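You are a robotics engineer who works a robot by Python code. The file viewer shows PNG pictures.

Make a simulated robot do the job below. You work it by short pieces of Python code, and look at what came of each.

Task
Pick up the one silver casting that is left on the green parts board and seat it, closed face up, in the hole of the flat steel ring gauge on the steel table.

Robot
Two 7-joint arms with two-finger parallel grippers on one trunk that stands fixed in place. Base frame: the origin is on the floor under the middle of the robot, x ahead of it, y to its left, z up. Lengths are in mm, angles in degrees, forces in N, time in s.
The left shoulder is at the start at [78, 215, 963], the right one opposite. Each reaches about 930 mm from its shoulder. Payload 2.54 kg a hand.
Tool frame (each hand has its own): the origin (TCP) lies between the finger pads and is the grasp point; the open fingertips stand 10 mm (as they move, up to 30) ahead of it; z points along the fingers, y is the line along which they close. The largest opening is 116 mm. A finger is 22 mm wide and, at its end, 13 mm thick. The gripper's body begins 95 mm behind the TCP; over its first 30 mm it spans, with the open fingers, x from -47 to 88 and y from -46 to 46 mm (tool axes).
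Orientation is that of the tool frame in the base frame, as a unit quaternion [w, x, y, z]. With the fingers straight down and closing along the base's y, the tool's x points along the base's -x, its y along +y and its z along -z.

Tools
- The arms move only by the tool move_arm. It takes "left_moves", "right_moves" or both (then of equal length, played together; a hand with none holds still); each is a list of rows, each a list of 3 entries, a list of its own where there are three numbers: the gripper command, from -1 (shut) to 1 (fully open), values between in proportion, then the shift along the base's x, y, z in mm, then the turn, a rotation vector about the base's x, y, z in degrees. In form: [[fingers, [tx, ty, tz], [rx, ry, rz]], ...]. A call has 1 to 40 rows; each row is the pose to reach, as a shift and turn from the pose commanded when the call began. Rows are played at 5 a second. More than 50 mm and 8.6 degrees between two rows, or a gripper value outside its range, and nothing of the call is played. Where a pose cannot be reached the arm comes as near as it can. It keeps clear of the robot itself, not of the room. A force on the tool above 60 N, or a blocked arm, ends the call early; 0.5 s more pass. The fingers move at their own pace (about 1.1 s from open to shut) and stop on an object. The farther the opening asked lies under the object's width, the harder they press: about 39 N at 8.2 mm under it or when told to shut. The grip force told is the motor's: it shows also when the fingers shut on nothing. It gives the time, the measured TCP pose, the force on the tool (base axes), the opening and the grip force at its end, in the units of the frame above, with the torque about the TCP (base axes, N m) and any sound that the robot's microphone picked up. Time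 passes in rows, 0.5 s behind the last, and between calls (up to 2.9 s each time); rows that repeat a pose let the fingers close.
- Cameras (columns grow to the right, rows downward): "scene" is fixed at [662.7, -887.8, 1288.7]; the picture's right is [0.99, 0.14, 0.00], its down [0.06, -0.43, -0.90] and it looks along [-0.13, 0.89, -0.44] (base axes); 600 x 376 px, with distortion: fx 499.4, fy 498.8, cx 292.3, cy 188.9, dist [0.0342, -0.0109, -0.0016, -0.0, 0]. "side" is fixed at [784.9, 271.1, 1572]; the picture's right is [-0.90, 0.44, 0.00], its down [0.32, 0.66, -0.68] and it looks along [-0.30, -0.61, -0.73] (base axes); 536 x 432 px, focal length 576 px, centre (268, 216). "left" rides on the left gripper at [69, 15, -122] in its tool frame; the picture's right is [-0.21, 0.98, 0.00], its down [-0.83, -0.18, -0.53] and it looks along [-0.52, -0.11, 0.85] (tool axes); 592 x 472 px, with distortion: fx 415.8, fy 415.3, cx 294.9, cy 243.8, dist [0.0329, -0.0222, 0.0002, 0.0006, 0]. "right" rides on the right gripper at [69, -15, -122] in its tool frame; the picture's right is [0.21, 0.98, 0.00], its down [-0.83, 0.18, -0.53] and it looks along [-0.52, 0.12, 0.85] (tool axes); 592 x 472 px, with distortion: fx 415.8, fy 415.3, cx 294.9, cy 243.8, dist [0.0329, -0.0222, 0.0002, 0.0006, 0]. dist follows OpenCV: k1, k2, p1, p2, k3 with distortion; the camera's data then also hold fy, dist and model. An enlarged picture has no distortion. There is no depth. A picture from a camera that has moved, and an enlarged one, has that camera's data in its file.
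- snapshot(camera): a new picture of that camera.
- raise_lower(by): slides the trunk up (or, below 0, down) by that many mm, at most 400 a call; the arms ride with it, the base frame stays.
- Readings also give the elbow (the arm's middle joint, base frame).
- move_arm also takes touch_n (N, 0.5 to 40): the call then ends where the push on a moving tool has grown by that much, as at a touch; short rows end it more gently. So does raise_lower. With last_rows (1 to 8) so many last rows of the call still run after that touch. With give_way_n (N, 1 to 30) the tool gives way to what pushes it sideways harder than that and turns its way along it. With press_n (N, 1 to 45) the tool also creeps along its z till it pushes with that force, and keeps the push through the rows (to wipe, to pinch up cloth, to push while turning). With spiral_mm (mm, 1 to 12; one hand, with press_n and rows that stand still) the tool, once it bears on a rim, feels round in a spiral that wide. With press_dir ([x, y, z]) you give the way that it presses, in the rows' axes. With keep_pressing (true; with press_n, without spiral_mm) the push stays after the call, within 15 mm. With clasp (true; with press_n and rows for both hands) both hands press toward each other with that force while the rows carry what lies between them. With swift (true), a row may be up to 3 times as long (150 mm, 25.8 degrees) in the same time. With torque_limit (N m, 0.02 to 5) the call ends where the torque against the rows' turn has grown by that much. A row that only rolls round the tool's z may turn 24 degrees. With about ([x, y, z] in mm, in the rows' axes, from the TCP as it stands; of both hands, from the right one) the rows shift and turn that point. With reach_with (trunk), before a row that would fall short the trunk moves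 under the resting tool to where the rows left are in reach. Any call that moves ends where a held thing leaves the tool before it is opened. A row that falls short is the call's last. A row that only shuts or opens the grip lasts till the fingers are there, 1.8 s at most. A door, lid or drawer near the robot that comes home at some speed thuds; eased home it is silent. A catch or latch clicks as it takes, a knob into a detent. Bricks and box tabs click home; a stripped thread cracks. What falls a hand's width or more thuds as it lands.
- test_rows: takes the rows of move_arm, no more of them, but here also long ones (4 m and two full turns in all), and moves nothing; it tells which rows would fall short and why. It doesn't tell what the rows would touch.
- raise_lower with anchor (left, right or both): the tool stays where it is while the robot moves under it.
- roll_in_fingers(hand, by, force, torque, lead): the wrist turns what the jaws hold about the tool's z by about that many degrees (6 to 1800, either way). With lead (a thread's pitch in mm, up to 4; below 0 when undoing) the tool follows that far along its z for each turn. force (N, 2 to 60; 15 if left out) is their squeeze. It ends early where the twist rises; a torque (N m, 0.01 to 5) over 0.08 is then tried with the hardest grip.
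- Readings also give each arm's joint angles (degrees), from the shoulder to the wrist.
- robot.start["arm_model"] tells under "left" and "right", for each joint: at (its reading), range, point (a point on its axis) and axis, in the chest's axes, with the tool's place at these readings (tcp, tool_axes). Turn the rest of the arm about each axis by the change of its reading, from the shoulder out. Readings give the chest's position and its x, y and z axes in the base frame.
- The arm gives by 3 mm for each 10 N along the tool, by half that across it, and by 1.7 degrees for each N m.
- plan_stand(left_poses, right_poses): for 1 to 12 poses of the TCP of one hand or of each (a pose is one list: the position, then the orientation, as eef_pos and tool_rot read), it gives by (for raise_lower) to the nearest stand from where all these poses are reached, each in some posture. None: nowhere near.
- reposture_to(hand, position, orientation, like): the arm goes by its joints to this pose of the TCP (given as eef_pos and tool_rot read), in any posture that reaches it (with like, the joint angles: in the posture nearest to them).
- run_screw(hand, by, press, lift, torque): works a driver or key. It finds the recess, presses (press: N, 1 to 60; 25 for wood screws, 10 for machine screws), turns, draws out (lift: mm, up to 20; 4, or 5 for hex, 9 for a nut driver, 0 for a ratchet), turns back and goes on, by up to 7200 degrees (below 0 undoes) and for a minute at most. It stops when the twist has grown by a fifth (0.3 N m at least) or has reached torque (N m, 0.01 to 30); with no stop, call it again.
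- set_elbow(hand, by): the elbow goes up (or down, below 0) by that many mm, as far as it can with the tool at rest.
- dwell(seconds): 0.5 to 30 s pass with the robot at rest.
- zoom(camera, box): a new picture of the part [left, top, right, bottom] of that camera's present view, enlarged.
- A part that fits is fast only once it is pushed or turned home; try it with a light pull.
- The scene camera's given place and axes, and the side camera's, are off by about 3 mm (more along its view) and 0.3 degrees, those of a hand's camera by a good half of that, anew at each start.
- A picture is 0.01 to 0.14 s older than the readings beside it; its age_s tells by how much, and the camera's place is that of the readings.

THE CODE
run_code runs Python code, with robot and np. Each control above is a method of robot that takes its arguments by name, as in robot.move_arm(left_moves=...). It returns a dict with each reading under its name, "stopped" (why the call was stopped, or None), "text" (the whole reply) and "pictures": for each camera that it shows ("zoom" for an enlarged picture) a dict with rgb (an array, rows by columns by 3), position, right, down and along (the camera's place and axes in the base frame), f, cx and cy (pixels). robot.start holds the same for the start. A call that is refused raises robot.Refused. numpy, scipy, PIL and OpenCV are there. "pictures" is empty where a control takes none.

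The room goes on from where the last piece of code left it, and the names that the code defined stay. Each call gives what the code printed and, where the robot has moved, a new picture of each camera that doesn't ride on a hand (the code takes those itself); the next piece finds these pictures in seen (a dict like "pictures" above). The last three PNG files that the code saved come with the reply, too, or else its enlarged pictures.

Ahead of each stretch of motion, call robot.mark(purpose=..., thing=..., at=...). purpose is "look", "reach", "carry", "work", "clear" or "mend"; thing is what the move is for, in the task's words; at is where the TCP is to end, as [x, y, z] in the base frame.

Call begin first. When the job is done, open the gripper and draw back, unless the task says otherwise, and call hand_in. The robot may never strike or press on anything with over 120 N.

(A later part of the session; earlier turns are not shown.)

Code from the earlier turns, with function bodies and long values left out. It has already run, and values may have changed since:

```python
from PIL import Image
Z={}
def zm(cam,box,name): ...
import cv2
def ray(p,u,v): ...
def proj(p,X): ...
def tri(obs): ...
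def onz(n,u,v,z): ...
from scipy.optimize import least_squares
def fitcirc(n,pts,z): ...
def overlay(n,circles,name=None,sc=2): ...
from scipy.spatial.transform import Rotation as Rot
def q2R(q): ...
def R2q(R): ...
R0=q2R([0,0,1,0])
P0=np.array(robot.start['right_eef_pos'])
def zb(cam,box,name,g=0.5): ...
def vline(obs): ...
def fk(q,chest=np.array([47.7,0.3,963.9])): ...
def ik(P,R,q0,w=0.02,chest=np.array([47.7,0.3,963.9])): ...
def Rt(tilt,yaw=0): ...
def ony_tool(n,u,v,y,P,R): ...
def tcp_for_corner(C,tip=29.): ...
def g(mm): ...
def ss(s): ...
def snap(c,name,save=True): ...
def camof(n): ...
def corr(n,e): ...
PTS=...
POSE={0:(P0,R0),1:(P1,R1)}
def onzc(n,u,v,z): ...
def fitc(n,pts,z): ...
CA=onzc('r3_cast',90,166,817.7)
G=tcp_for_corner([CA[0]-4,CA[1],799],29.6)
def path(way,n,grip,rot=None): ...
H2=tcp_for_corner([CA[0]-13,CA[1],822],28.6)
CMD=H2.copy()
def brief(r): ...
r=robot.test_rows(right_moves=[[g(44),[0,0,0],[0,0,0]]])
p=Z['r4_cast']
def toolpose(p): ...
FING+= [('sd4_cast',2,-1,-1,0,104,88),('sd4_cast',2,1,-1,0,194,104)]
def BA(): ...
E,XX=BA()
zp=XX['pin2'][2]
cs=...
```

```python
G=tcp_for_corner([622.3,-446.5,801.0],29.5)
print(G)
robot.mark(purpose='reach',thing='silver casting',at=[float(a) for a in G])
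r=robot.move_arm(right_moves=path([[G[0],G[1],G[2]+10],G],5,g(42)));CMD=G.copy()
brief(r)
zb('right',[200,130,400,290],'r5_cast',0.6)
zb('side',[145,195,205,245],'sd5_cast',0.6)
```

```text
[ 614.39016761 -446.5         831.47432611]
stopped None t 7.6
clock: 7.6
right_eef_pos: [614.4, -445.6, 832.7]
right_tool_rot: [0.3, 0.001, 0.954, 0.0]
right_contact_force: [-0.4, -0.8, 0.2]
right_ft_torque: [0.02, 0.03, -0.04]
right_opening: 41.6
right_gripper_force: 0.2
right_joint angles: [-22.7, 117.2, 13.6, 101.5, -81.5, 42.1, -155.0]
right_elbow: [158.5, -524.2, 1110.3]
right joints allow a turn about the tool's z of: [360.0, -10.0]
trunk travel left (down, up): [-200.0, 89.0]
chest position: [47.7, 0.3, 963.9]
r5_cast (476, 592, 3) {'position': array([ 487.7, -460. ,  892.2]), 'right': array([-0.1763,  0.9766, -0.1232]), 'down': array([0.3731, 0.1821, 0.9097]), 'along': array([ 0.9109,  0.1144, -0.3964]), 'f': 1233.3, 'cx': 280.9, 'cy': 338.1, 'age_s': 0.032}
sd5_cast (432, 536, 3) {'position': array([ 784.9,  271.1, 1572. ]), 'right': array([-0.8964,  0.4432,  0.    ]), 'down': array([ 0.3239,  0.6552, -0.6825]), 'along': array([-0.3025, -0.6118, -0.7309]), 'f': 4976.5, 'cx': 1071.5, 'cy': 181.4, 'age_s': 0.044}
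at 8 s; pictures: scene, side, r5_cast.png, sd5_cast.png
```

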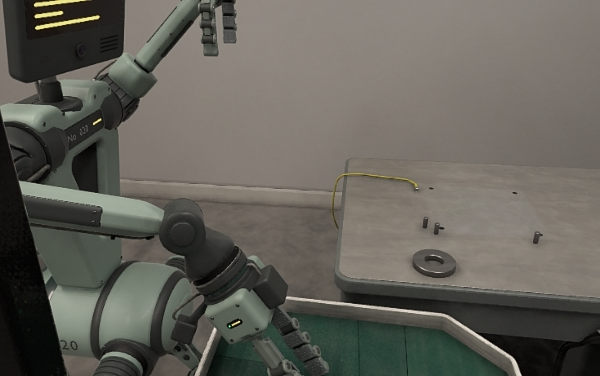

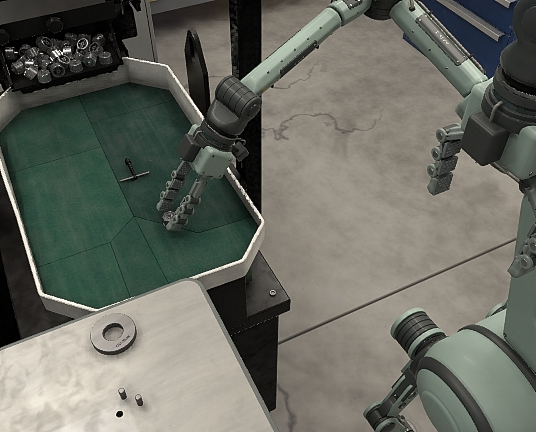

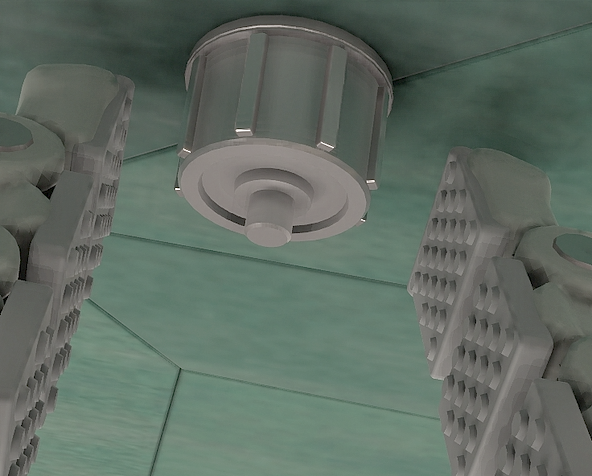

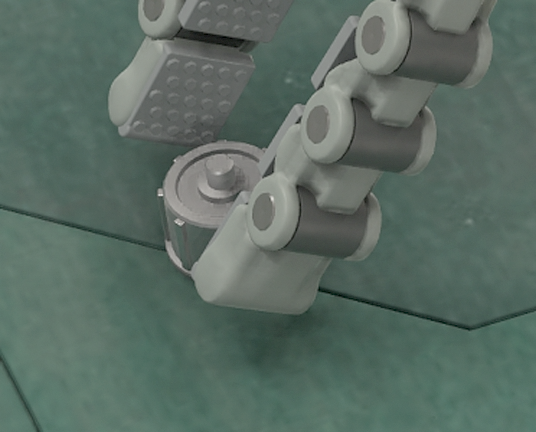

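```python
POSE[3]=toolpose(Z['r5_cast']);print(POSE[3][0])
PTS['pin2']+= [('r5_cast',267,235),('sd5_cast',220,163)]
E,XX=BA()
Pn,Rn=POSE[3]
print('corner now',Pn+Rn.apply([11,0,28.3]),'pin',XX['pin2'])
for sy in (1,-1): print(proj(corr('r5_cast',E),Pn+Rn.apply([11,sy*21.4,28.3])))
```

```text
[ 614.33701591 -444.93861295  831.06440626]
speck r_cast [ 0.1  -0.11  0.09]
speck r3_speck [-0.06  0.12 -0.08]
speck sc_cast [0.07 0.2  0.2 ]
speck sc1_cast [-0.11 -0.21 -0.21]
jA r3_junc [ 0.01 -0.05  0.05]
jA sd_junc [-0.01  0.05 -0.05]
pin sc_cast [0.12 0.06 0.07]
pin sd_cast [-0.01 -0.04  0.04]
pin r_cast [-0.1  -0.02 -0.11]
ring sc_ring [ 0.03 -0.    0.01]
ring sd_ring [-0.04 -0.13  0.09]
ring r_ring [-0.03  0.27  0.11]
ring l_ring [-0.06  0.01 -0.07]
ring r4_ring [ 0.1  -0.15 -0.14]
pin2 r3_cast [-0.16  0.11 -0.26]
pin2 r4_cast [-0.35  0.05 -0.54]
pin2 sd4_cast [-0.16 -0.01  0.04]
pin2 r5_cast [ 0.44 -0.14  0.79]
pin2 sd5_cast [ 0.24 -0.02 -0.03]
jC sd4_cast [-0.13  0.11 -0.06]
jC r4 [ 0.13 -0.11  0.06]
sd4_cast [ 0.3  -0.45  0.39]
sd4_cast [ 0.44 -0.61  0.51]
cams [[-0.56 -1.34  1.51  0.21 -0.03  0.01]
 [ 2.35 -0.21 -0.7   0.24  0.07 -0.13]
 [ 0.07 -1.16 -0.15  0.09  0.01 -0.1 ]
 [ 0.01 -0.92  0.74  0.14  0.01  0.03]]
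finger [10.99 23.02 59.34 10.26 22.47 28.28]
speck [ 654.86 -381.31  794.08]
jA [ 737.54 -449.57  794.17]
pin [ 656.38 -355.31  818.13]
ring [ 783.65 -222.64  859.78]
pin2 [ 624.63 -446.62  818.47]
jC [ 588.31 -400.84  794.35]
corner now [ 621.48195276 -445.01618805  801.554512  ] pin [ 624.62828578 -446.62181775  818.47345816]
[[456.28376497 151.70906273]]
[[133.99419072  84.74300184]]
at 8 s; pictures: none, as the robot has not moved
```

```python
r=robot.move_arm(right_moves=[[g(31),[0,-0.6,0],[0,0,0]],[g(22),[0,-0.6,0],[0,0,0]],[-1,[0,-0.6,0],[0,0,0]],[-1,[0,-0.6,0],[0,0,0]]]);CMD=CMD+[0,-0.6,0]
brief(r)
zb('right',[200,130,400,290],'r6_cast',0.6)
zb('side',[145,195,205,245],'sd6_cast',0.6)
```

```text
stopped None t 9.4
clock: 9.4
right_eef_pos: [614.8, -445.9, 832.3]
right_tool_rot: [0.301, 0.001, 0.954, 0.0]
right_contact_force: [-0.3, -0.5, 0.8]
right_mean force: [-0.1, -0.18, 0.08]
right_ft_torque: [0.0, 0.01, -0.02]
right_opening: 27.6
right_gripper_force: 38.1
right_joint angles: [-22.6, 116.9, 13.4, 101.5, -81.8, 41.8, -155.0]
right_elbow: [159.0, -526.7, 1106.3]
right joints allow a turn about the tool's z of: [360.0, -10.0]
trunk travel left (down, up): [-200.0, 89.0]
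chest position: [47.7, 0.3, 963.9]
r6_cast (476, 592, 3) {'position': array([ 488.7, -461.2,  892. ]), 'right': array([-0.1747,  0.9772, -0.1206]), 'down': array([0.3693, 0.1786, 0.912 ]), 'along': array([ 0.9128,  0.1148, -0.3921]), 'f': 1233.3, 'cx': 280.9, 'cy': 338.1, 'age_s': 0.024}
sd6_cast (432, 536, 3) {'position': array([ 784.9,  271.1, 1572. ]), 'right': array([-0.8964,  0.4432,  0.    ]), 'down': array([ 0.3239,  0.6552, -0.6825]), 'along': array([-0.3025, -0.6118, -0.7309]), 'f': 4976.5, 'cx': 1071.5, 'cy': 181.4, 'age_s': 0.036}
at 9 s; pictures: scene, side, r6_cast.png, sd6_cast.png
```

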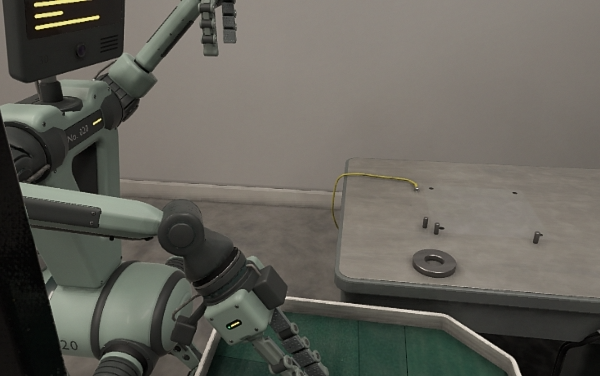

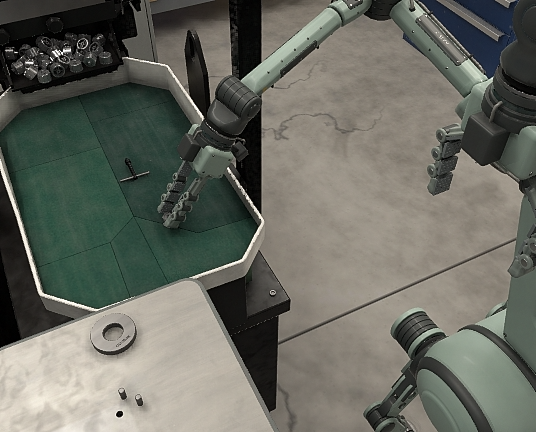

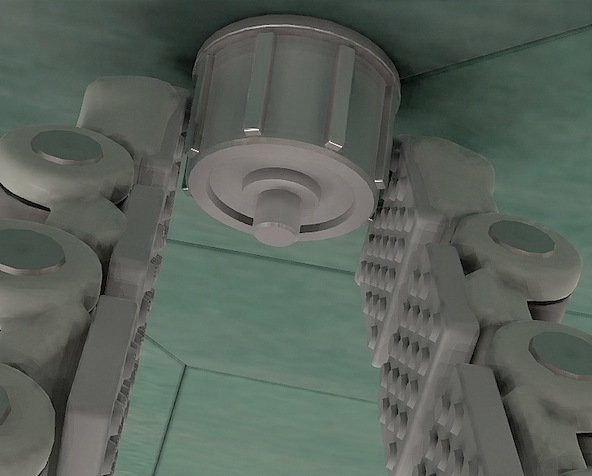

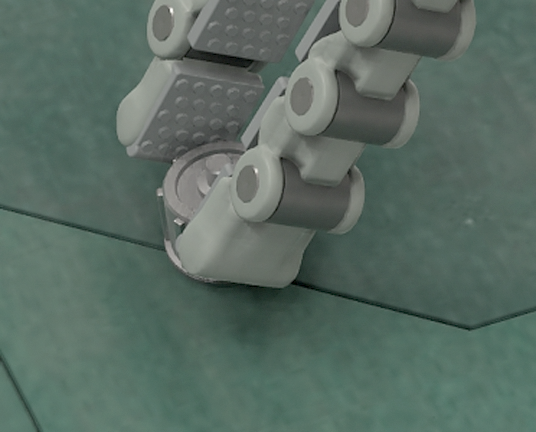

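```python
P6,R6=toolpose(Z['r6_cast']);print(P6)
OFF=np.array([624.7,-446.3,794.4])-P6;print('casting bottom from TCP',OFF)
RING=XX['ring'].copy()
H3=RING+[0,0,6.5]-OFF;print(H3)
way=[CMD+[0,0,75],[CMD[0]+40,CMD[1]+50,CMD[2]+125],H3+[0,0,50],H3]
rows=path(way,18,-1)
for a in rows: print((CMD+a[1]+OFF).round(0),end=' ')
print();print(np.round([np.linalg.norm(np.array(b[1])-np.array(a[1])) for a,b in zip([[0,[0,0,0]]]+rows,rows)],0))
t=robot.test_rows(right_moves=rows)['text'];print(t)
if 'every row' in t:
    robot.mark(purpose='carry',thing='silver casting',at=[float(a) for a in H3-[0,0,12]])
    r=robot.move_arm(right_moves=rows);CMD=H3.copy();brief(r)
    zb('right',[200,70,400,230],'r7_cast',0.6)
    zb('side',[80,300,150,362],'sd7_cast',0.7)
    zb('scene',[400,230,470,285],'sc7_cast',0.7)
```

```text
[ 615.618482   -446.06510129  831.46923288]
casting bottom from TCP [  9.081518    -0.23489871 -37.06923288]
[ 774.56806293 -222.40285585  903.34466288]
[ 623. -447.  797.] [ 624. -447.  805.] [ 625. -446.  816.] [ 628. -442.  830.] [ 633. -435.  845.] [ 641. -424.  860.] [ 654. -407.  874.] [ 670. -385.  886.] [ 689. -358.  895.] [ 709. -329.  900.] [ 730. -300.  901.] [ 748. -274.  899.] [ 763. -252.  894.] [ 774. -237.  887.] [ 780. -228.  880.] [ 783. -224.  873.] [ 784. -223.  868.] [ 784. -223.  866.] 
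[ 3.  7. 11. 15. 18. 21. 25. 30. 34. 36. 36. 32. 27. 20. 13.  8.  5.  2.]
every row is in reach
stopped None t 13.4
clock: 13.4
right_eef_pos: [775.1, -222.4, 902.6]
right_tool_rot: [0.301, 0.001, 0.954, 0.0]
right_contact_force: [0.3, -0.3, 0.6]
right_ft_torque: [0.02, -0.01, -0.03]
right_opening: 27.6
right_gripper_force: 38.2
right_joint angles: [-60.0, 146.7, 60.7, 73.6, -84.7, 58.0, -140.0]
right_elbow: [345.5, -393.9, 1107.3]
right joints allow a turn about the tool's z of: [310.0, -30.0]
trunk travel left (down, up): [-200.0, 89.0]
chest position: [47.8, 0.3, 964.0]
r7_cast (476, 592, 3) {'position': array([ 647.5, -238.2,  962.7]), 'right': array([-0.1732,  0.9771, -0.1239]), 'down': array([0.3687, 0.181 , 0.9118]), 'along': array([ 0.9134,  0.1122, -0.3916]), 'f': 1233.3, 'cx': 280.9, 'cy': 515.2, 'age_s': 0.022}
sd7_cast (432, 536, 3) {'position': array([ 784.9,  271.1, 1572. ]), 'right': array([-0.8964,  0.4432,  0.    ]), 'down': array([ 0.3239,  0.6552, -0.6825]), 'along': array([-0.3025, -0.6118, -0.7309]), 'f': 4013.3, 'cx': 1334.1, 'cy': -585.3, 'age_s': 0.035}
sc7_cast (377, 600, 3) {'position': array([ 662.7, -887.8, 1288.7]), 'right': array([0.9896, 0.1438, 0.    ]), 'down': array([ 0.063 , -0.4338, -0.8988]), 'along': array([-0.1292,  0.8895, -0.4383]), 'f': 3418.2, 'cx': -673.4, 'cy': -281.3, 'age_s': 0.044}
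at 13 s; pictures: scene, side, r7_cast.png, sd7_cast.png, sc7_cast.png
```

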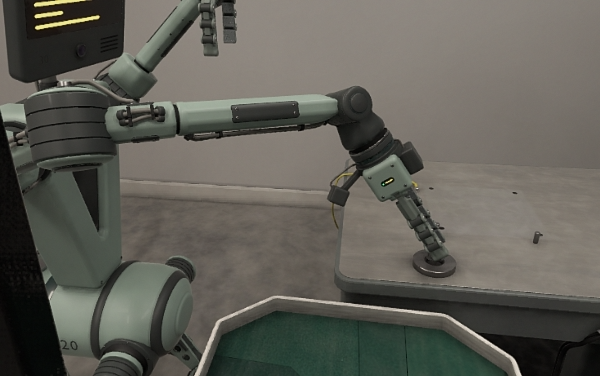

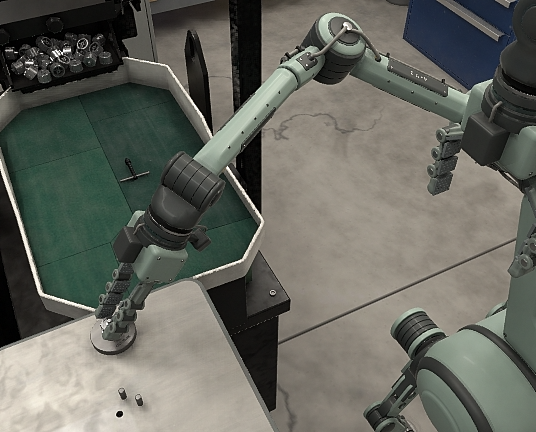

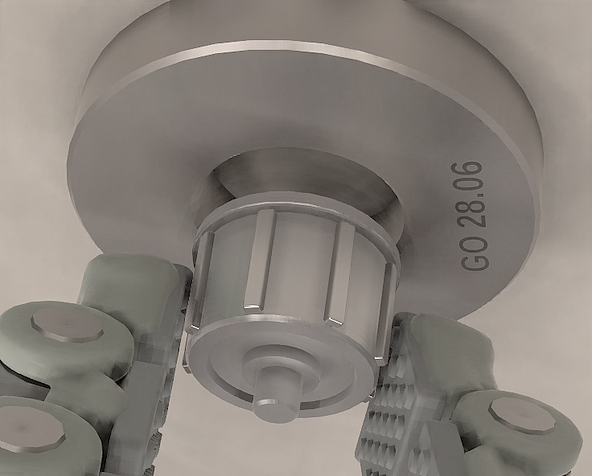

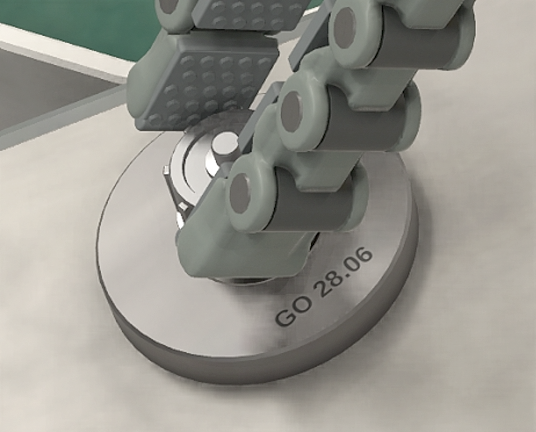

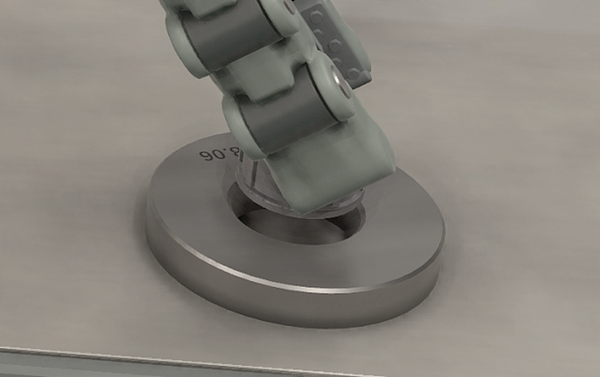

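```python
def zb2(cam,box,name,lo=1,hi=99.5):
    p=robot.zoom(camera=cam,box=box)['pictures']['zoom'];Z[name]=p
    im=p['rgb'].astype(float);a,b=np.percentile(im,[lo,hi]);im=np.clip((im-a)/(b-a),0,1)**0.75
    Image.fromarray(cv2.resize((255*im).astype(np.uint8),None,fx=2,fy=2,interpolation=cv2.INTER_CUBIC)).save(name+'.png')
zb2('right',[245,110,355,215],'r8')
zb2('scene',[412,245,458,277],'sc8')
zb2('side',[85,310,140,358],'sd8')
```

```text
at 13 s; pictures: r8.png, sc8.png, sd8.png
```

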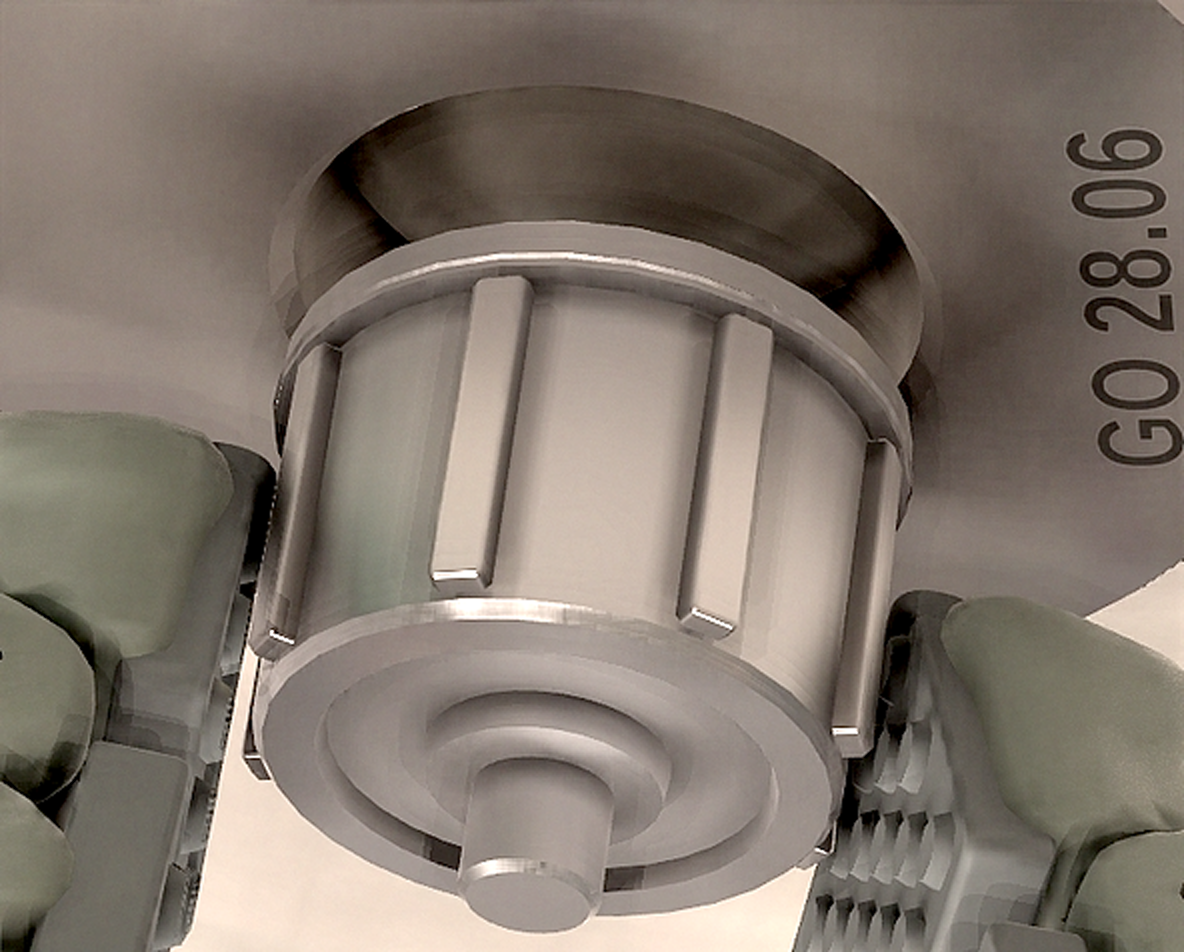

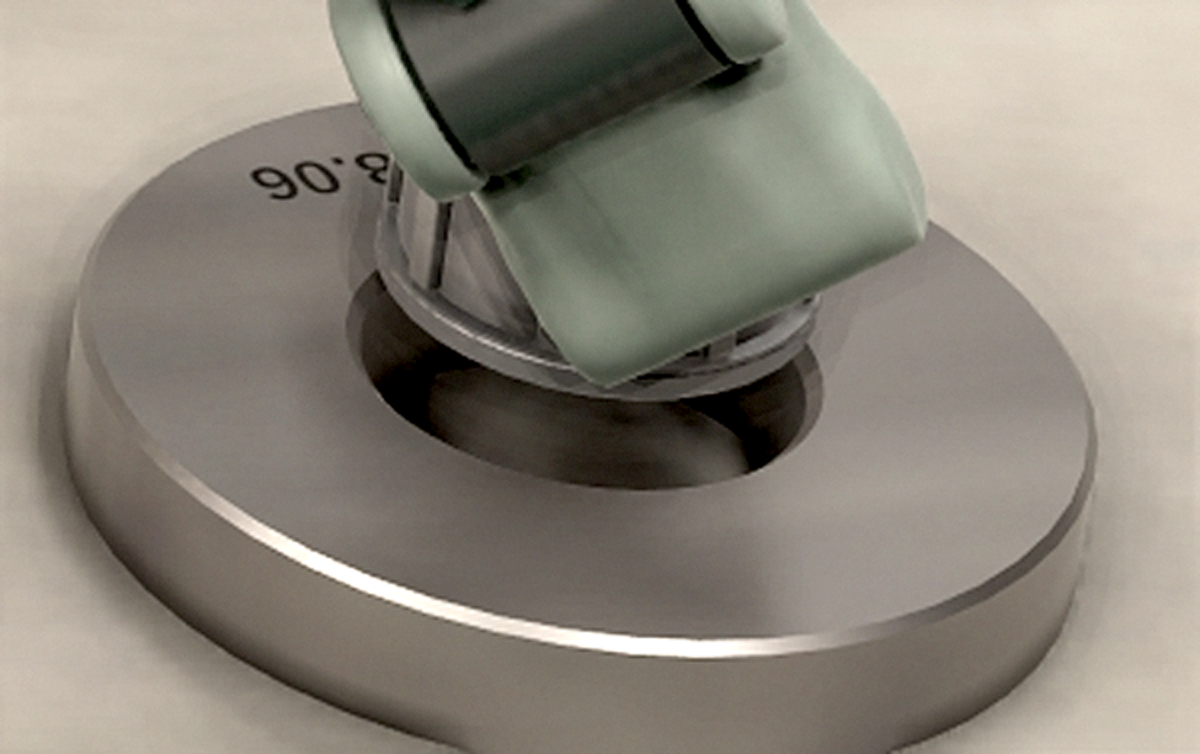

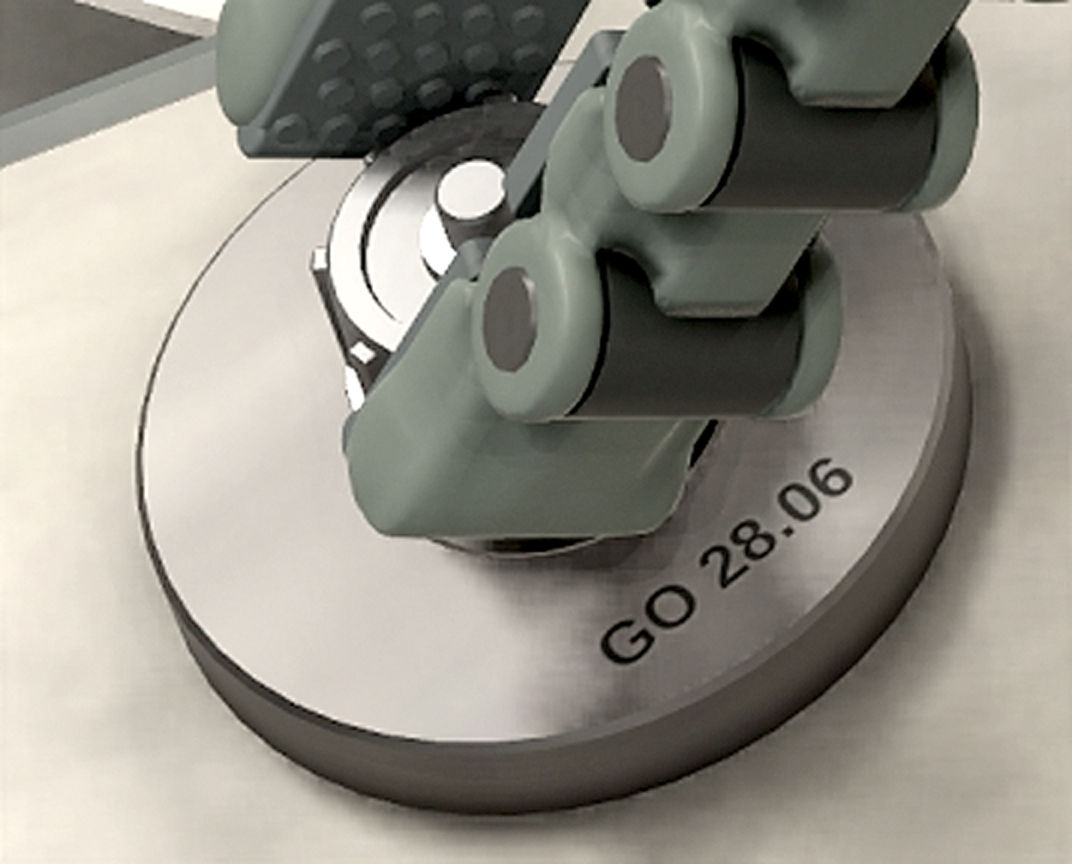

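```python
def h(pts): return [((u+.5)/2-.5,(v+.5)/2-.5) for u,v in pts]
def fitr(n,pts,z,rad=None):
    P=np.array([onzc(n,u,v,z) for u,v in pts])[:,:2]
    if rad is None:
        r=least_squares(lambda q:np.hypot(*(P-q[:2]).T)-q[2],[783.6,-222.6,14])
    else: r=least_squares(lambda q:np.hypot(*(P-q[:2]).T)-rad,[783.6,-222.6])
    return np.round(r.x,2),round(float(np.abs(r.fun).max()),2)
zr=RING[2]
hole_r=h([(268,262),(290,197),(345,145),(420,106),(550,85),(700,104),(830,165),(905,235),(938,310),(930,365)])
hole_s=h([(346,325),(352,295),(375,390),(440,440),(530,475),(640,490),(740,476),(800,440),(823,395)])
out_sd=h([(145,445),(175,328),(250,222),(300,172),(175,565),(260,675),(360,724),(470,741),(600,725),(750,648),(860,540),(930,410),(945,310)])
print('hole hand',fitr('r8',hole_r,zr),fitr('r8',hole_r,zr,14.9))
print('hole scene',fitr('sc8',hole_s,zr),fitr('sc8',hole_s,zr,14.9))
print('ring side',fitr('sd8',out_sd,zr))
fl_r=h([(290,340),(330,291),(400,246),(470,227),(545,220),(640,231),(740,260),(830,309),(890,372),(910,430)])
fl_s=h([(378,262),(400,305),(450,348),(530,385),(650,402),(740,388),(795,358),(818,325)])
for dz in (5,5.5,6,6.5,7):
    print(dz,'flange hand',fitr('r8',fl_r,zr+dz,13.95),'scene',fitr('sc8',fl_s,zr+dz,13.95),'pin hand',onzc('r8',*h([(531,902)])[0],zr+dz+23.7).round(2)[:2],'side',onzc('sd8',*h([(471,189)])[0],zr+dz+23.7).round(2)[:2])
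print(toolpose(Z['r8'])[0],R2q(toolpose(Z['r8'])[1]))
```

```text
hole hand (array([ 783.71, -224.53,   14.72]), 0.18) (array([ 783.94, -224.51]), 0.26)
hole scene (array([ 783.4 , -222.5 ,   14.97]), 0.1) (array([ 783.38, -222.59]), 0.17)
ring side (array([ 783.65, -222.76,   30.98]), 0.61)
5 flange hand (array([ 785.15, -223.97]), 0.2) scene (array([ 783.82, -220.94]), 0.23) pin hand [ 785.04 -223.79] side [ 783.78 -222.96]
5.5 flange hand (array([ 784.53, -224.04]), 0.23) scene (array([ 783.68, -221.7 ]), 0.24) pin hand [ 784.09 -223.89] side [ 783.78 -222.59]
6 flange hand (array([ 783.91, -224.1 ]), 0.25) scene (array([ 783.54, -222.47]), 0.24) pin hand [ 783.15 -223.99] side [ 783.78 -222.23]
6.5 flange hand (array([ 783.29, -224.16]), 0.27) scene (array([ 783.4 , -223.23]), 0.25) pin hand [ 782.21 -224.09] side [ 783.78 -221.87]
7 flange hand (array([ 782.66, -224.23]), 0.31) scene (array([ 783.26, -223.99]), 0.25) pin hand [ 781.26 -224.19] side [ 783.78 -221.51]
[ 774.49827047 -223.44325341  902.24325738] [0.3020059433853991, 0.0011964534816015521, 0.9533040331123296, -0.0015489063005772942]
at 13 s; pictures: none, as the robot has not moved
```

```python
dzs=[1.5,3.5,5.0,6.2,7.4,8.6,9.8,10.8,11.4]
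rows=[[-1,[-0.2,-0.4,-d],[0,0,0]] for d in dzs]
robot.mark(purpose='carry',thing='silver casting into the ring gauge',at=[float(a) for a in CMD+[-0.2,-0.4,-11.4]])
r=robot.move_arm(right_moves=rows,touch_n=4);brief(r)
zb2('right',[225,100,375,225],'r9')
zb2('scene',[412,245,458,277],'sc9')
```

```text
stopped None t 15.3
clock: 15.3
right_eef_pos: [773.4, -221.4, 893.2]
right_tool_rot: [0.301, 0.0, 0.954, 0.0]
right_contact_force: [0.4, -0.1, -1.0]
right_ft_torque: [-0.02, 0.02, -0.04]
right_opening: 27.6
right_gripper_force: 38.4
right_joint angles: [-60.4, 146.6, 59.9, 74.4, -85.3, 56.9, -139.1]
right_elbow: [344.8, -393.7, 1103.5]
right joints allow a turn about the tool's z of: [310.0, -30.0]
trunk travel left (down, up): [-200.0, 89.0]
chest position: [47.7, 0.3, 964.0]
at 15 s; pictures: scene, side, r9.png, sc9.png
```

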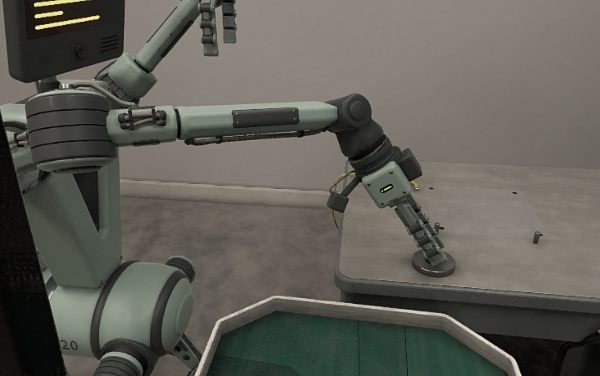

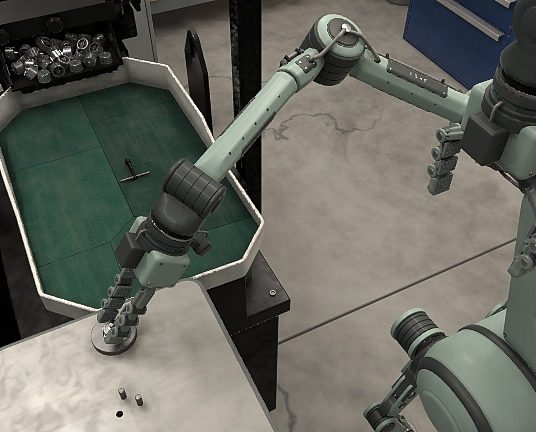

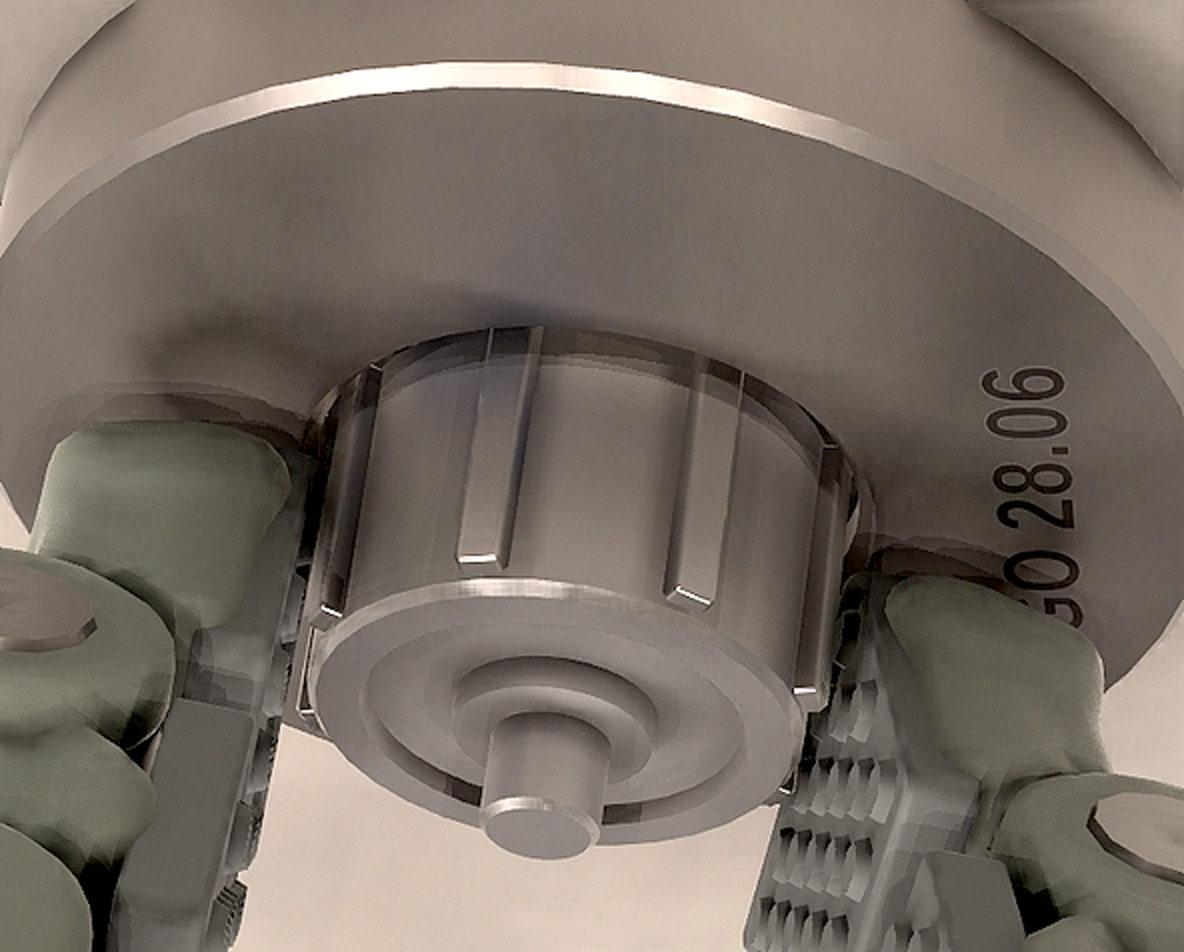

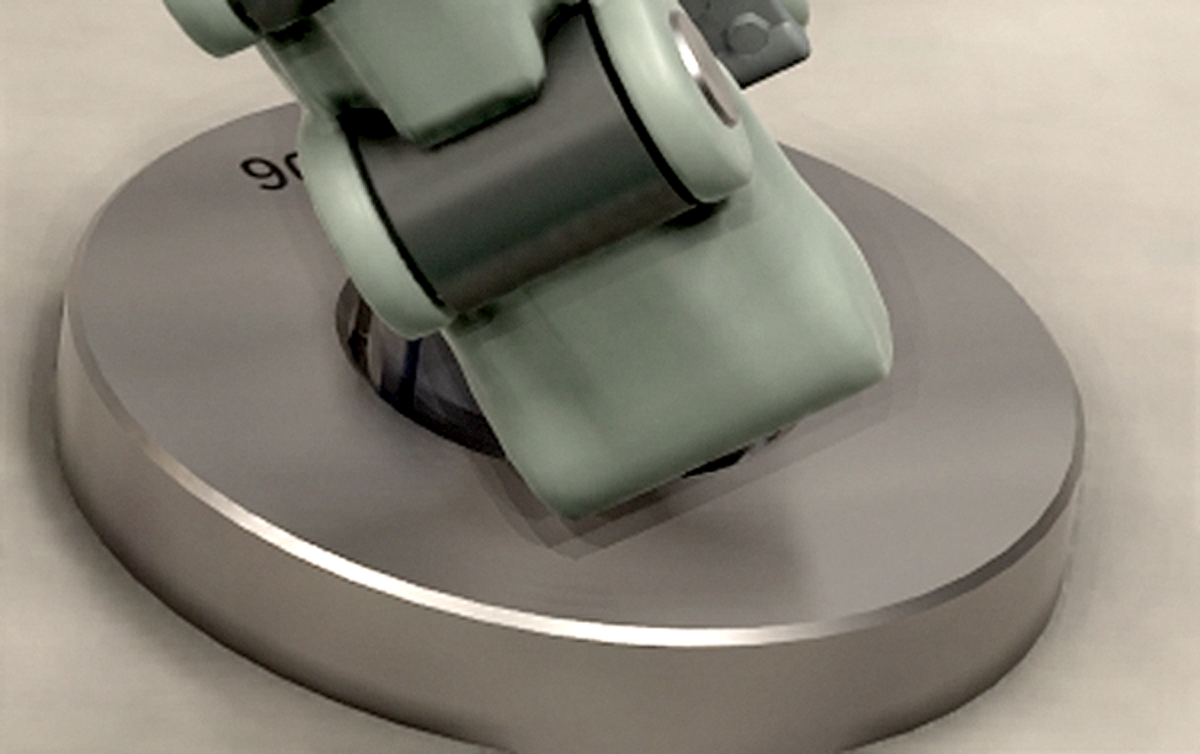

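```python
zb2('side',[85,310,140,358],'sd9')
print(toolpose(Z['r9'])[0])
hole_r=h([(310,410),(370,365),(440,338),(520,326),(620,335),(720,362),(800,407),(860,470),(876,520)])
c,e=fitr('r9',hole_r,zr);print('hole',c,e)
out_r=h([(0,275),(100,185),(250,120),(480,87),(700,108),(900,180),(1080,300),(1170,410)])
print('outer',fitr('r9',out_r,zr))
for dz in (-6,-5,-4,-3): print(dz,onzc('r9',*h([(540,833)])[0],zr+dz+23.7).round(2))
```

```text
[ 774.54773772 -221.60171116  891.24735733]
hole [ 783.27 -222.37   14.9 ] 0.15
outer (array([ 783.27, -222.81,   30.8 ]), 0.28)
-6 [ 785.03 -222.01  877.48]
-5 [ 783.15 -222.21  878.48]
-4 [ 781.27 -222.41  879.48]
-3 [ 779.39 -222.61  880.48]
at 15 s; pictures: sd9.png
```

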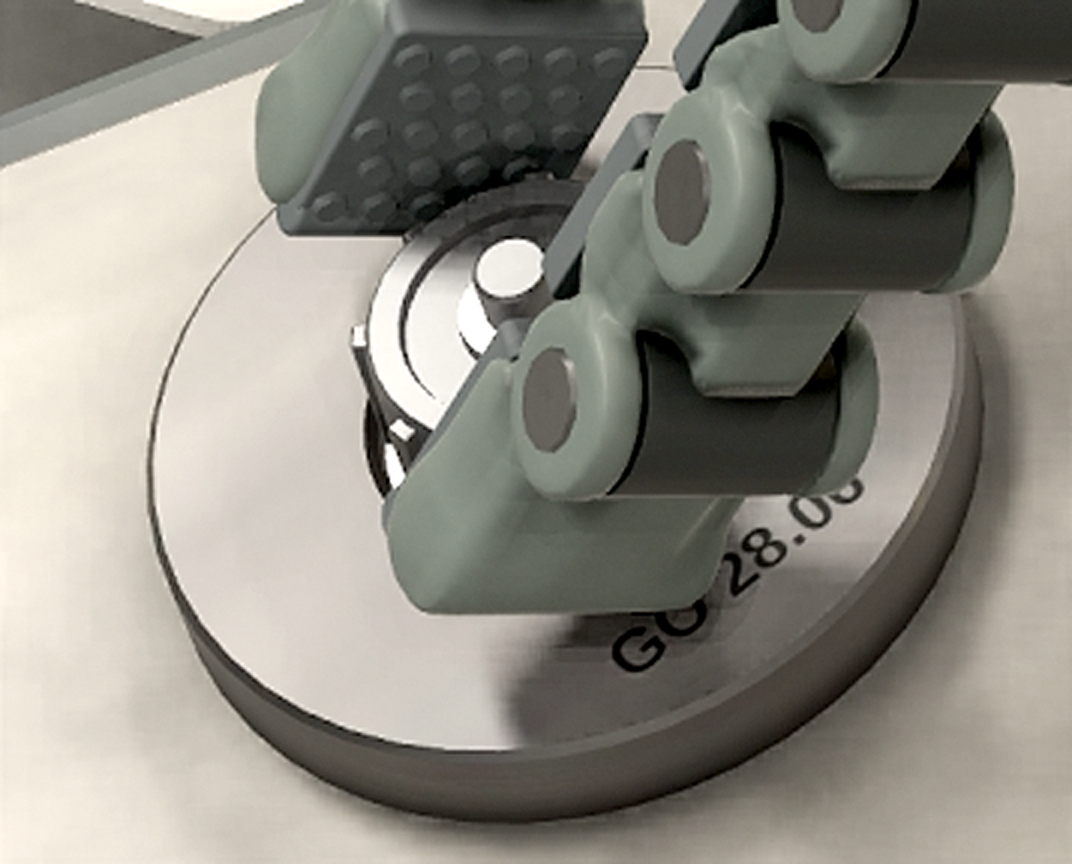

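```python
CMD=CMD+[-0.2,-0.4,-11.4]
robot.mark(purpose='carry',thing='silver casting into the ring gauge',at=[float(a) for a in CMD+[0,0,-1.2]])
r=robot.move_arm(right_moves=[[-1,[0,0,-1.2],[0,0,0]],[g(26),[0,0,-1.2],[0,0,0]],[g(33),[0,0,-1.2],[0,0,0]],[g(44),[0,0,-1.2],[0,0,0]]]);CMD=CMD+[0,0,-1.2];brief(r)
zb2('right',[225,100,375,225],'r10')
zb2('side',[85,310,140,358],'sd10')
```

```text
stopped None t 17.0
clock: 17.0
right_eef_pos: [772.7, -222.0, 889.8]
right_tool_rot: [0.301, 0.001, 0.954, 0.0]
right_contact_force: [-0.3, 0.8, -0.7]
right_mean force: [0.27, -0.03, 0.15]
right_ft_torque: [-0.02, 0.01, 0.03]
right_opening: 43.6
right_gripper_force: 0.2
right_joint angles: [-60.5, 146.5, 59.8, 74.6, -85.4, 56.8, -139.0]
right_elbow: [346.5, -393.1, 1102.0]
right joints allow a turn about the tool's z of: [310.0, -30.0]
trunk travel left (down, up): [-200.0, 89.0]
chest position: [47.7, 0.3, 964.0]
at 17 s; pictures: scene, side, r10.png, sd10.png
```

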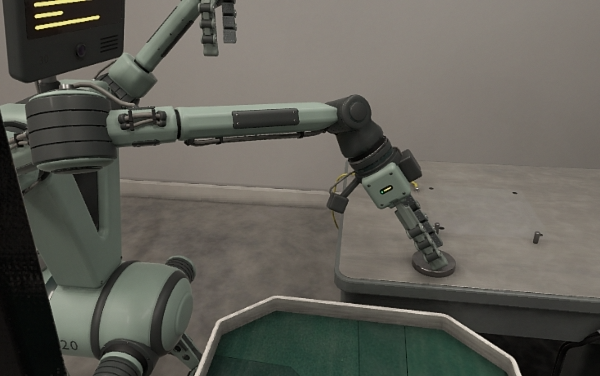

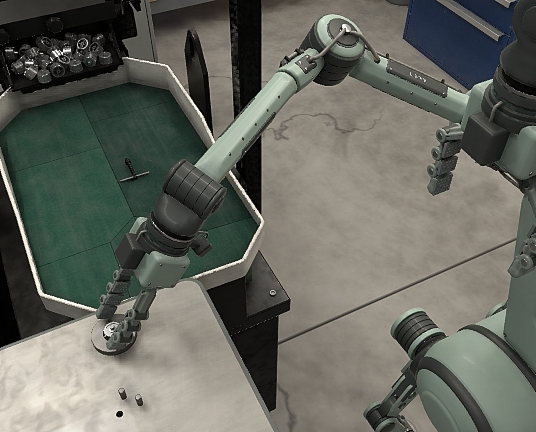

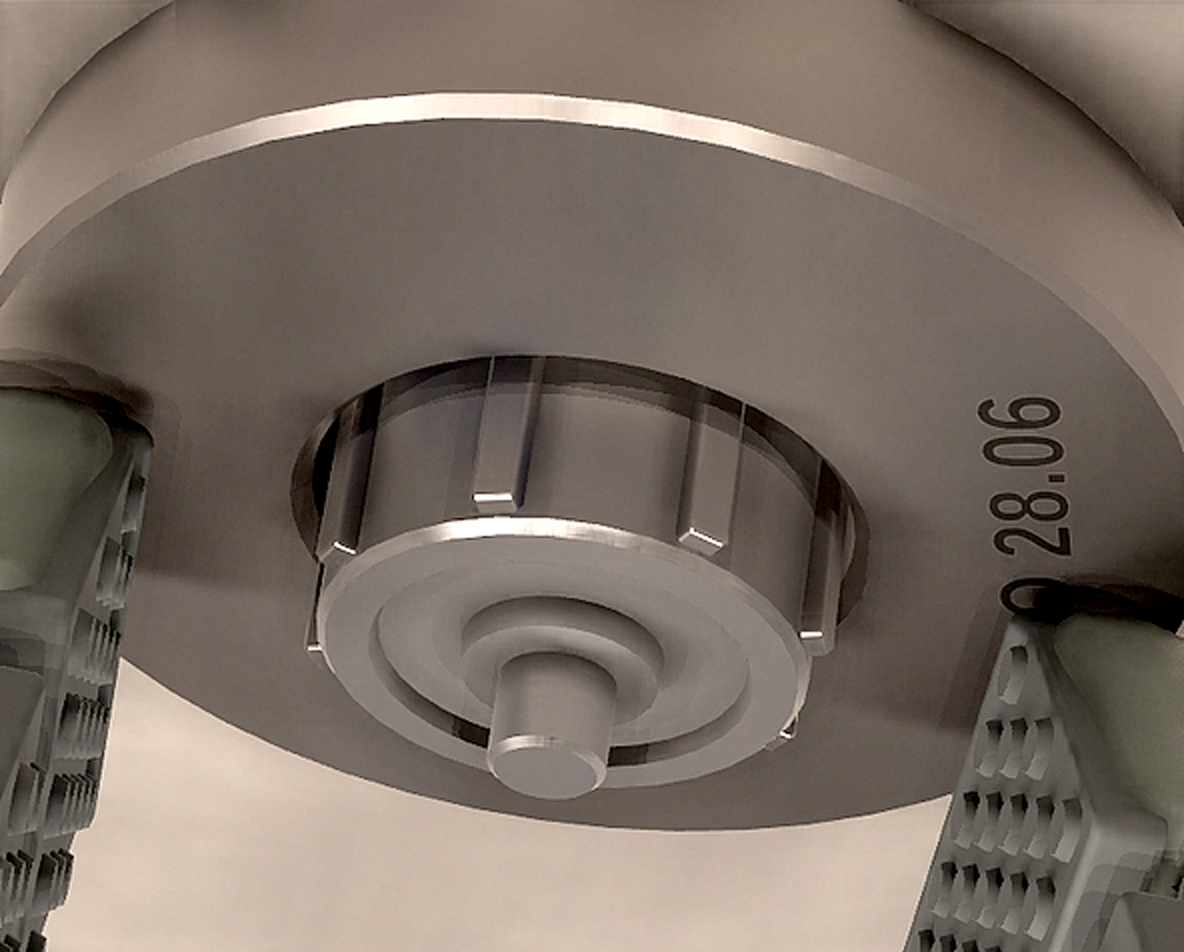

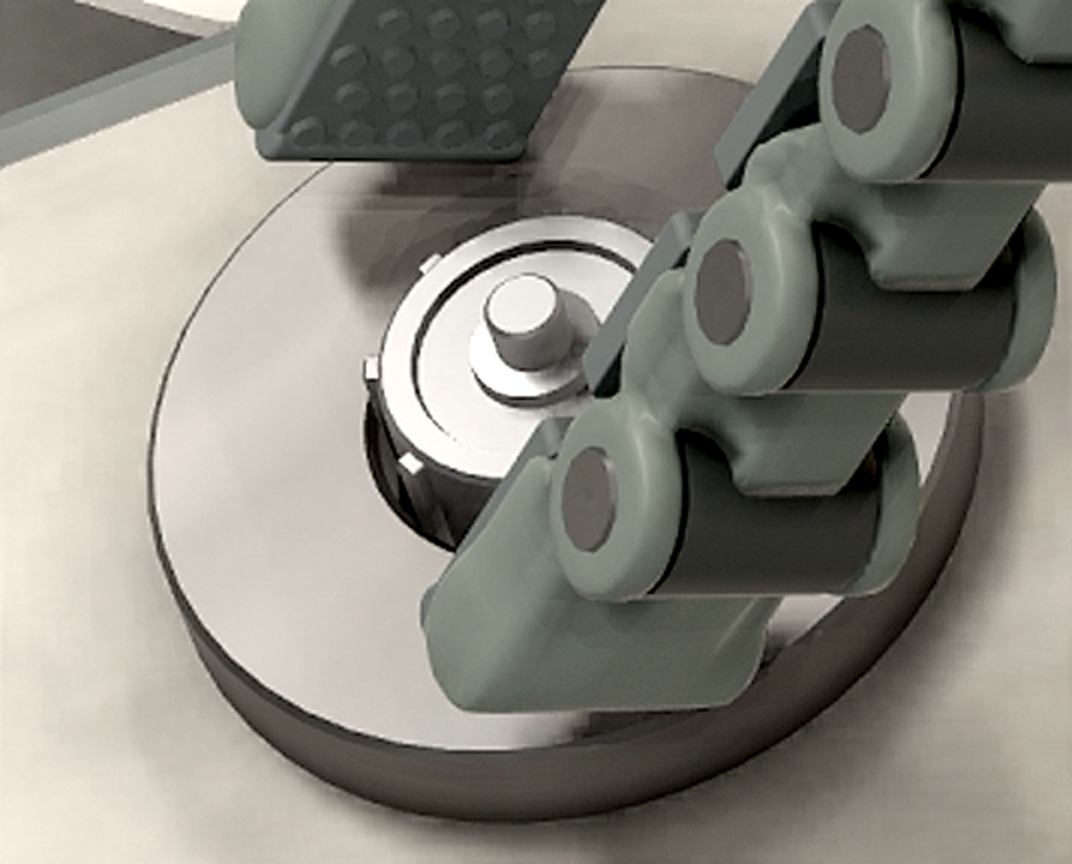

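```python
hole_r=h([(291,490),(320,425),(385,381),(450,361),(530,355),(630,366),(740,401),(820,455),(868,530),(858,595)])
c,e=fitr('r10',hole_r,zr);print('hole',c,e)
out_r=h([(0,305),(100,212),(250,150),(480,118),(700,137),(900,205),(1080,325),(130,665),(400,790),(690,830),(940,797)])
co,e=fitr('r10',out_r,zr);print('outer',co,e)
def height_on_axis(n,u,v,cxy):
    o,d=ray(corr(n,E),u,v);t=((cxy-o[:2])@d[:2])/(d[:2]@d[:2]);X=o+t*d;return X[2],X[:2]-cxy
print('pin above gauge top (hand)',height_on_axis('r10',*h([(547,772)])[0],c[:2])[0]-zr)
out_sd=h([(154,455),(185,337),(260,230),(310,181),(185,574),(270,684),(370,733),(480,750),(610,734),(760,657),(950,400),(620,67),(740,82)])
cs_,e=fitr('sd10',out_sd,zr);print('side ring',cs_,e)
print('pin above gauge top (side)',height_on_axis('sd10',*h([(522,306)])[0],cs_[:2])[0]-zr)
for n,cc,pts in [('sd10',cs_,[(510,822),(350,793),(700,783)]),('r10',co,[(165,2),(60,100),(910,2),(1080,102)])]:
    for u,v in h(pts):
        f=lambda z:np.hypot(*(onzc(n,u,v,z[0])[:2]-cc[:2]))-31.5
        print(n,'gauge thickness',round(zr-least_squares(f,[849.]).x[0],2))
# casting height from the pick picture
fl=[(137,90),(190,52),(275,35),(350,46),(420,78),(465,130)]
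for zb_ in (794,794.5,795,795.5):
    P=np.array([onzc('r4_cast',u,v,zb_)[:2] for u,v in fl]);cc=least_squares(lambda q:np.hypot(*(P-q).T)-13.95,[625,-446.6]).x
    print(zb_,cc.round(2),'total height',round(height_on_axis('r4_cast',262,418,cc)[0]-zb_,2))
```

```text
hole [ 784.14 -222.13   14.98] 0.07
outer [ 784.24 -222.22   31.41] 0.32
pin above gauge top (hand) 14.03909044935915
side ring [ 782.98 -221.6    31.11] 0.49
pin above gauge top (side) 13.580742461768182
sd10 gauge thickness 10.64
sd10 gauge thickness 11.25
sd10 gauge thickness 10.61
r10 gauge thickness 11.19
r10 gauge thickness 10.68
r10 gauge thickness 11.02
r10 gauge thickness 11.45
794 [ 626.51 -446.6 ] total height 24.05
794.5 [ 625.95 -446.66] total height 23.9
795 [ 625.4  -446.72] total height 23.75
795.5 [ 624.84 -446.78] total height 23.6
at 17 s; pictures: none, as the robot has not moved
```

```python
def thick(n,top,bot,rad=14.03):
    c,e=fitr(n,top,zr)
    out=[round(zr-least_squares(lambda z:np.hypot(*(onzc(n,u,v,z[0])[:2]-c[:2]))-rad,[849.]).x[0],2) for u,v in bot]
    print(n,c,e,'bore depth',out)
thick('sd_ring',[(172,218),(205,156),(268,135),(320,157),(334,190),(300,250),(236,272),(190,255)],[(272,168),(220,188),(310,177)])
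thick('r_ring',[(190,298),(230,248),(292,236),(360,253),(388,292),(350,341),(285,353),(220,338)],[(280,286),(235,280),(330,278)])
thick('l_ring',[(194,256),(215,221),(270,209),(340,228),(372,276),(350,315),(295,327),(225,305)],[(300,276),(250,264),(345,269)])
thick('sc_ring',[(227,162),(245,141),(285,134),(340,149),(366,183),(350,203),(310,210),(250,194)],[(280,174),(315,180)])
thick('r8',h([(268,262),(290,197),(345,145),(420,106),(550,85),(700,104),(830,165),(905,235),(938,310),(930,365)]),h([(352,185),(400,235),(835,297),(880,255)]))
cams={}
for n,cc in (('r10',c),('sd10',cs_)):
    Z[n+'c']=corr(n,E);b=np.array([cc[0],cc[1],zr-10.0])
    overlay(n+'c',[(b+[0,0,23.7],2.7,(255,0,0)),(b+[0,0,17.7],12.0,(255,255,0)),(b+[0,0,10],14.9,(0,255,255)),(b,32,(255,0,255)),(b+[0,0,9.2],32,(0,255,0))])
```

```text
sd_ring [ 783.66 -222.68   14.91] 0.17 bore depth [np.float64(10.19), np.float64(10.51), np.float64(10.76)]
r_ring [ 783.92 -222.86   14.84] 0.58 bore depth [np.float64(10.01), np.float64(10.14), np.float64(9.68)]
l_ring [ 783.91 -222.65   14.95] 0.48 bore depth [np.float64(9.75), np.float64(9.58), np.float64(9.72)]
sc_ring [ 783.6  -222.26   15.07] 0.18 bore depth [np.float64(10.07), np.float64(9.87)]
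r8 [ 783.71 -224.53   14.72] 0.18 bore depth [np.float64(9.87), np.float64(9.94), np.float64(9.53), np.float64(10.37)]
at 17 s; pictures: r10c_ov.png, sd10c_ov.png
```

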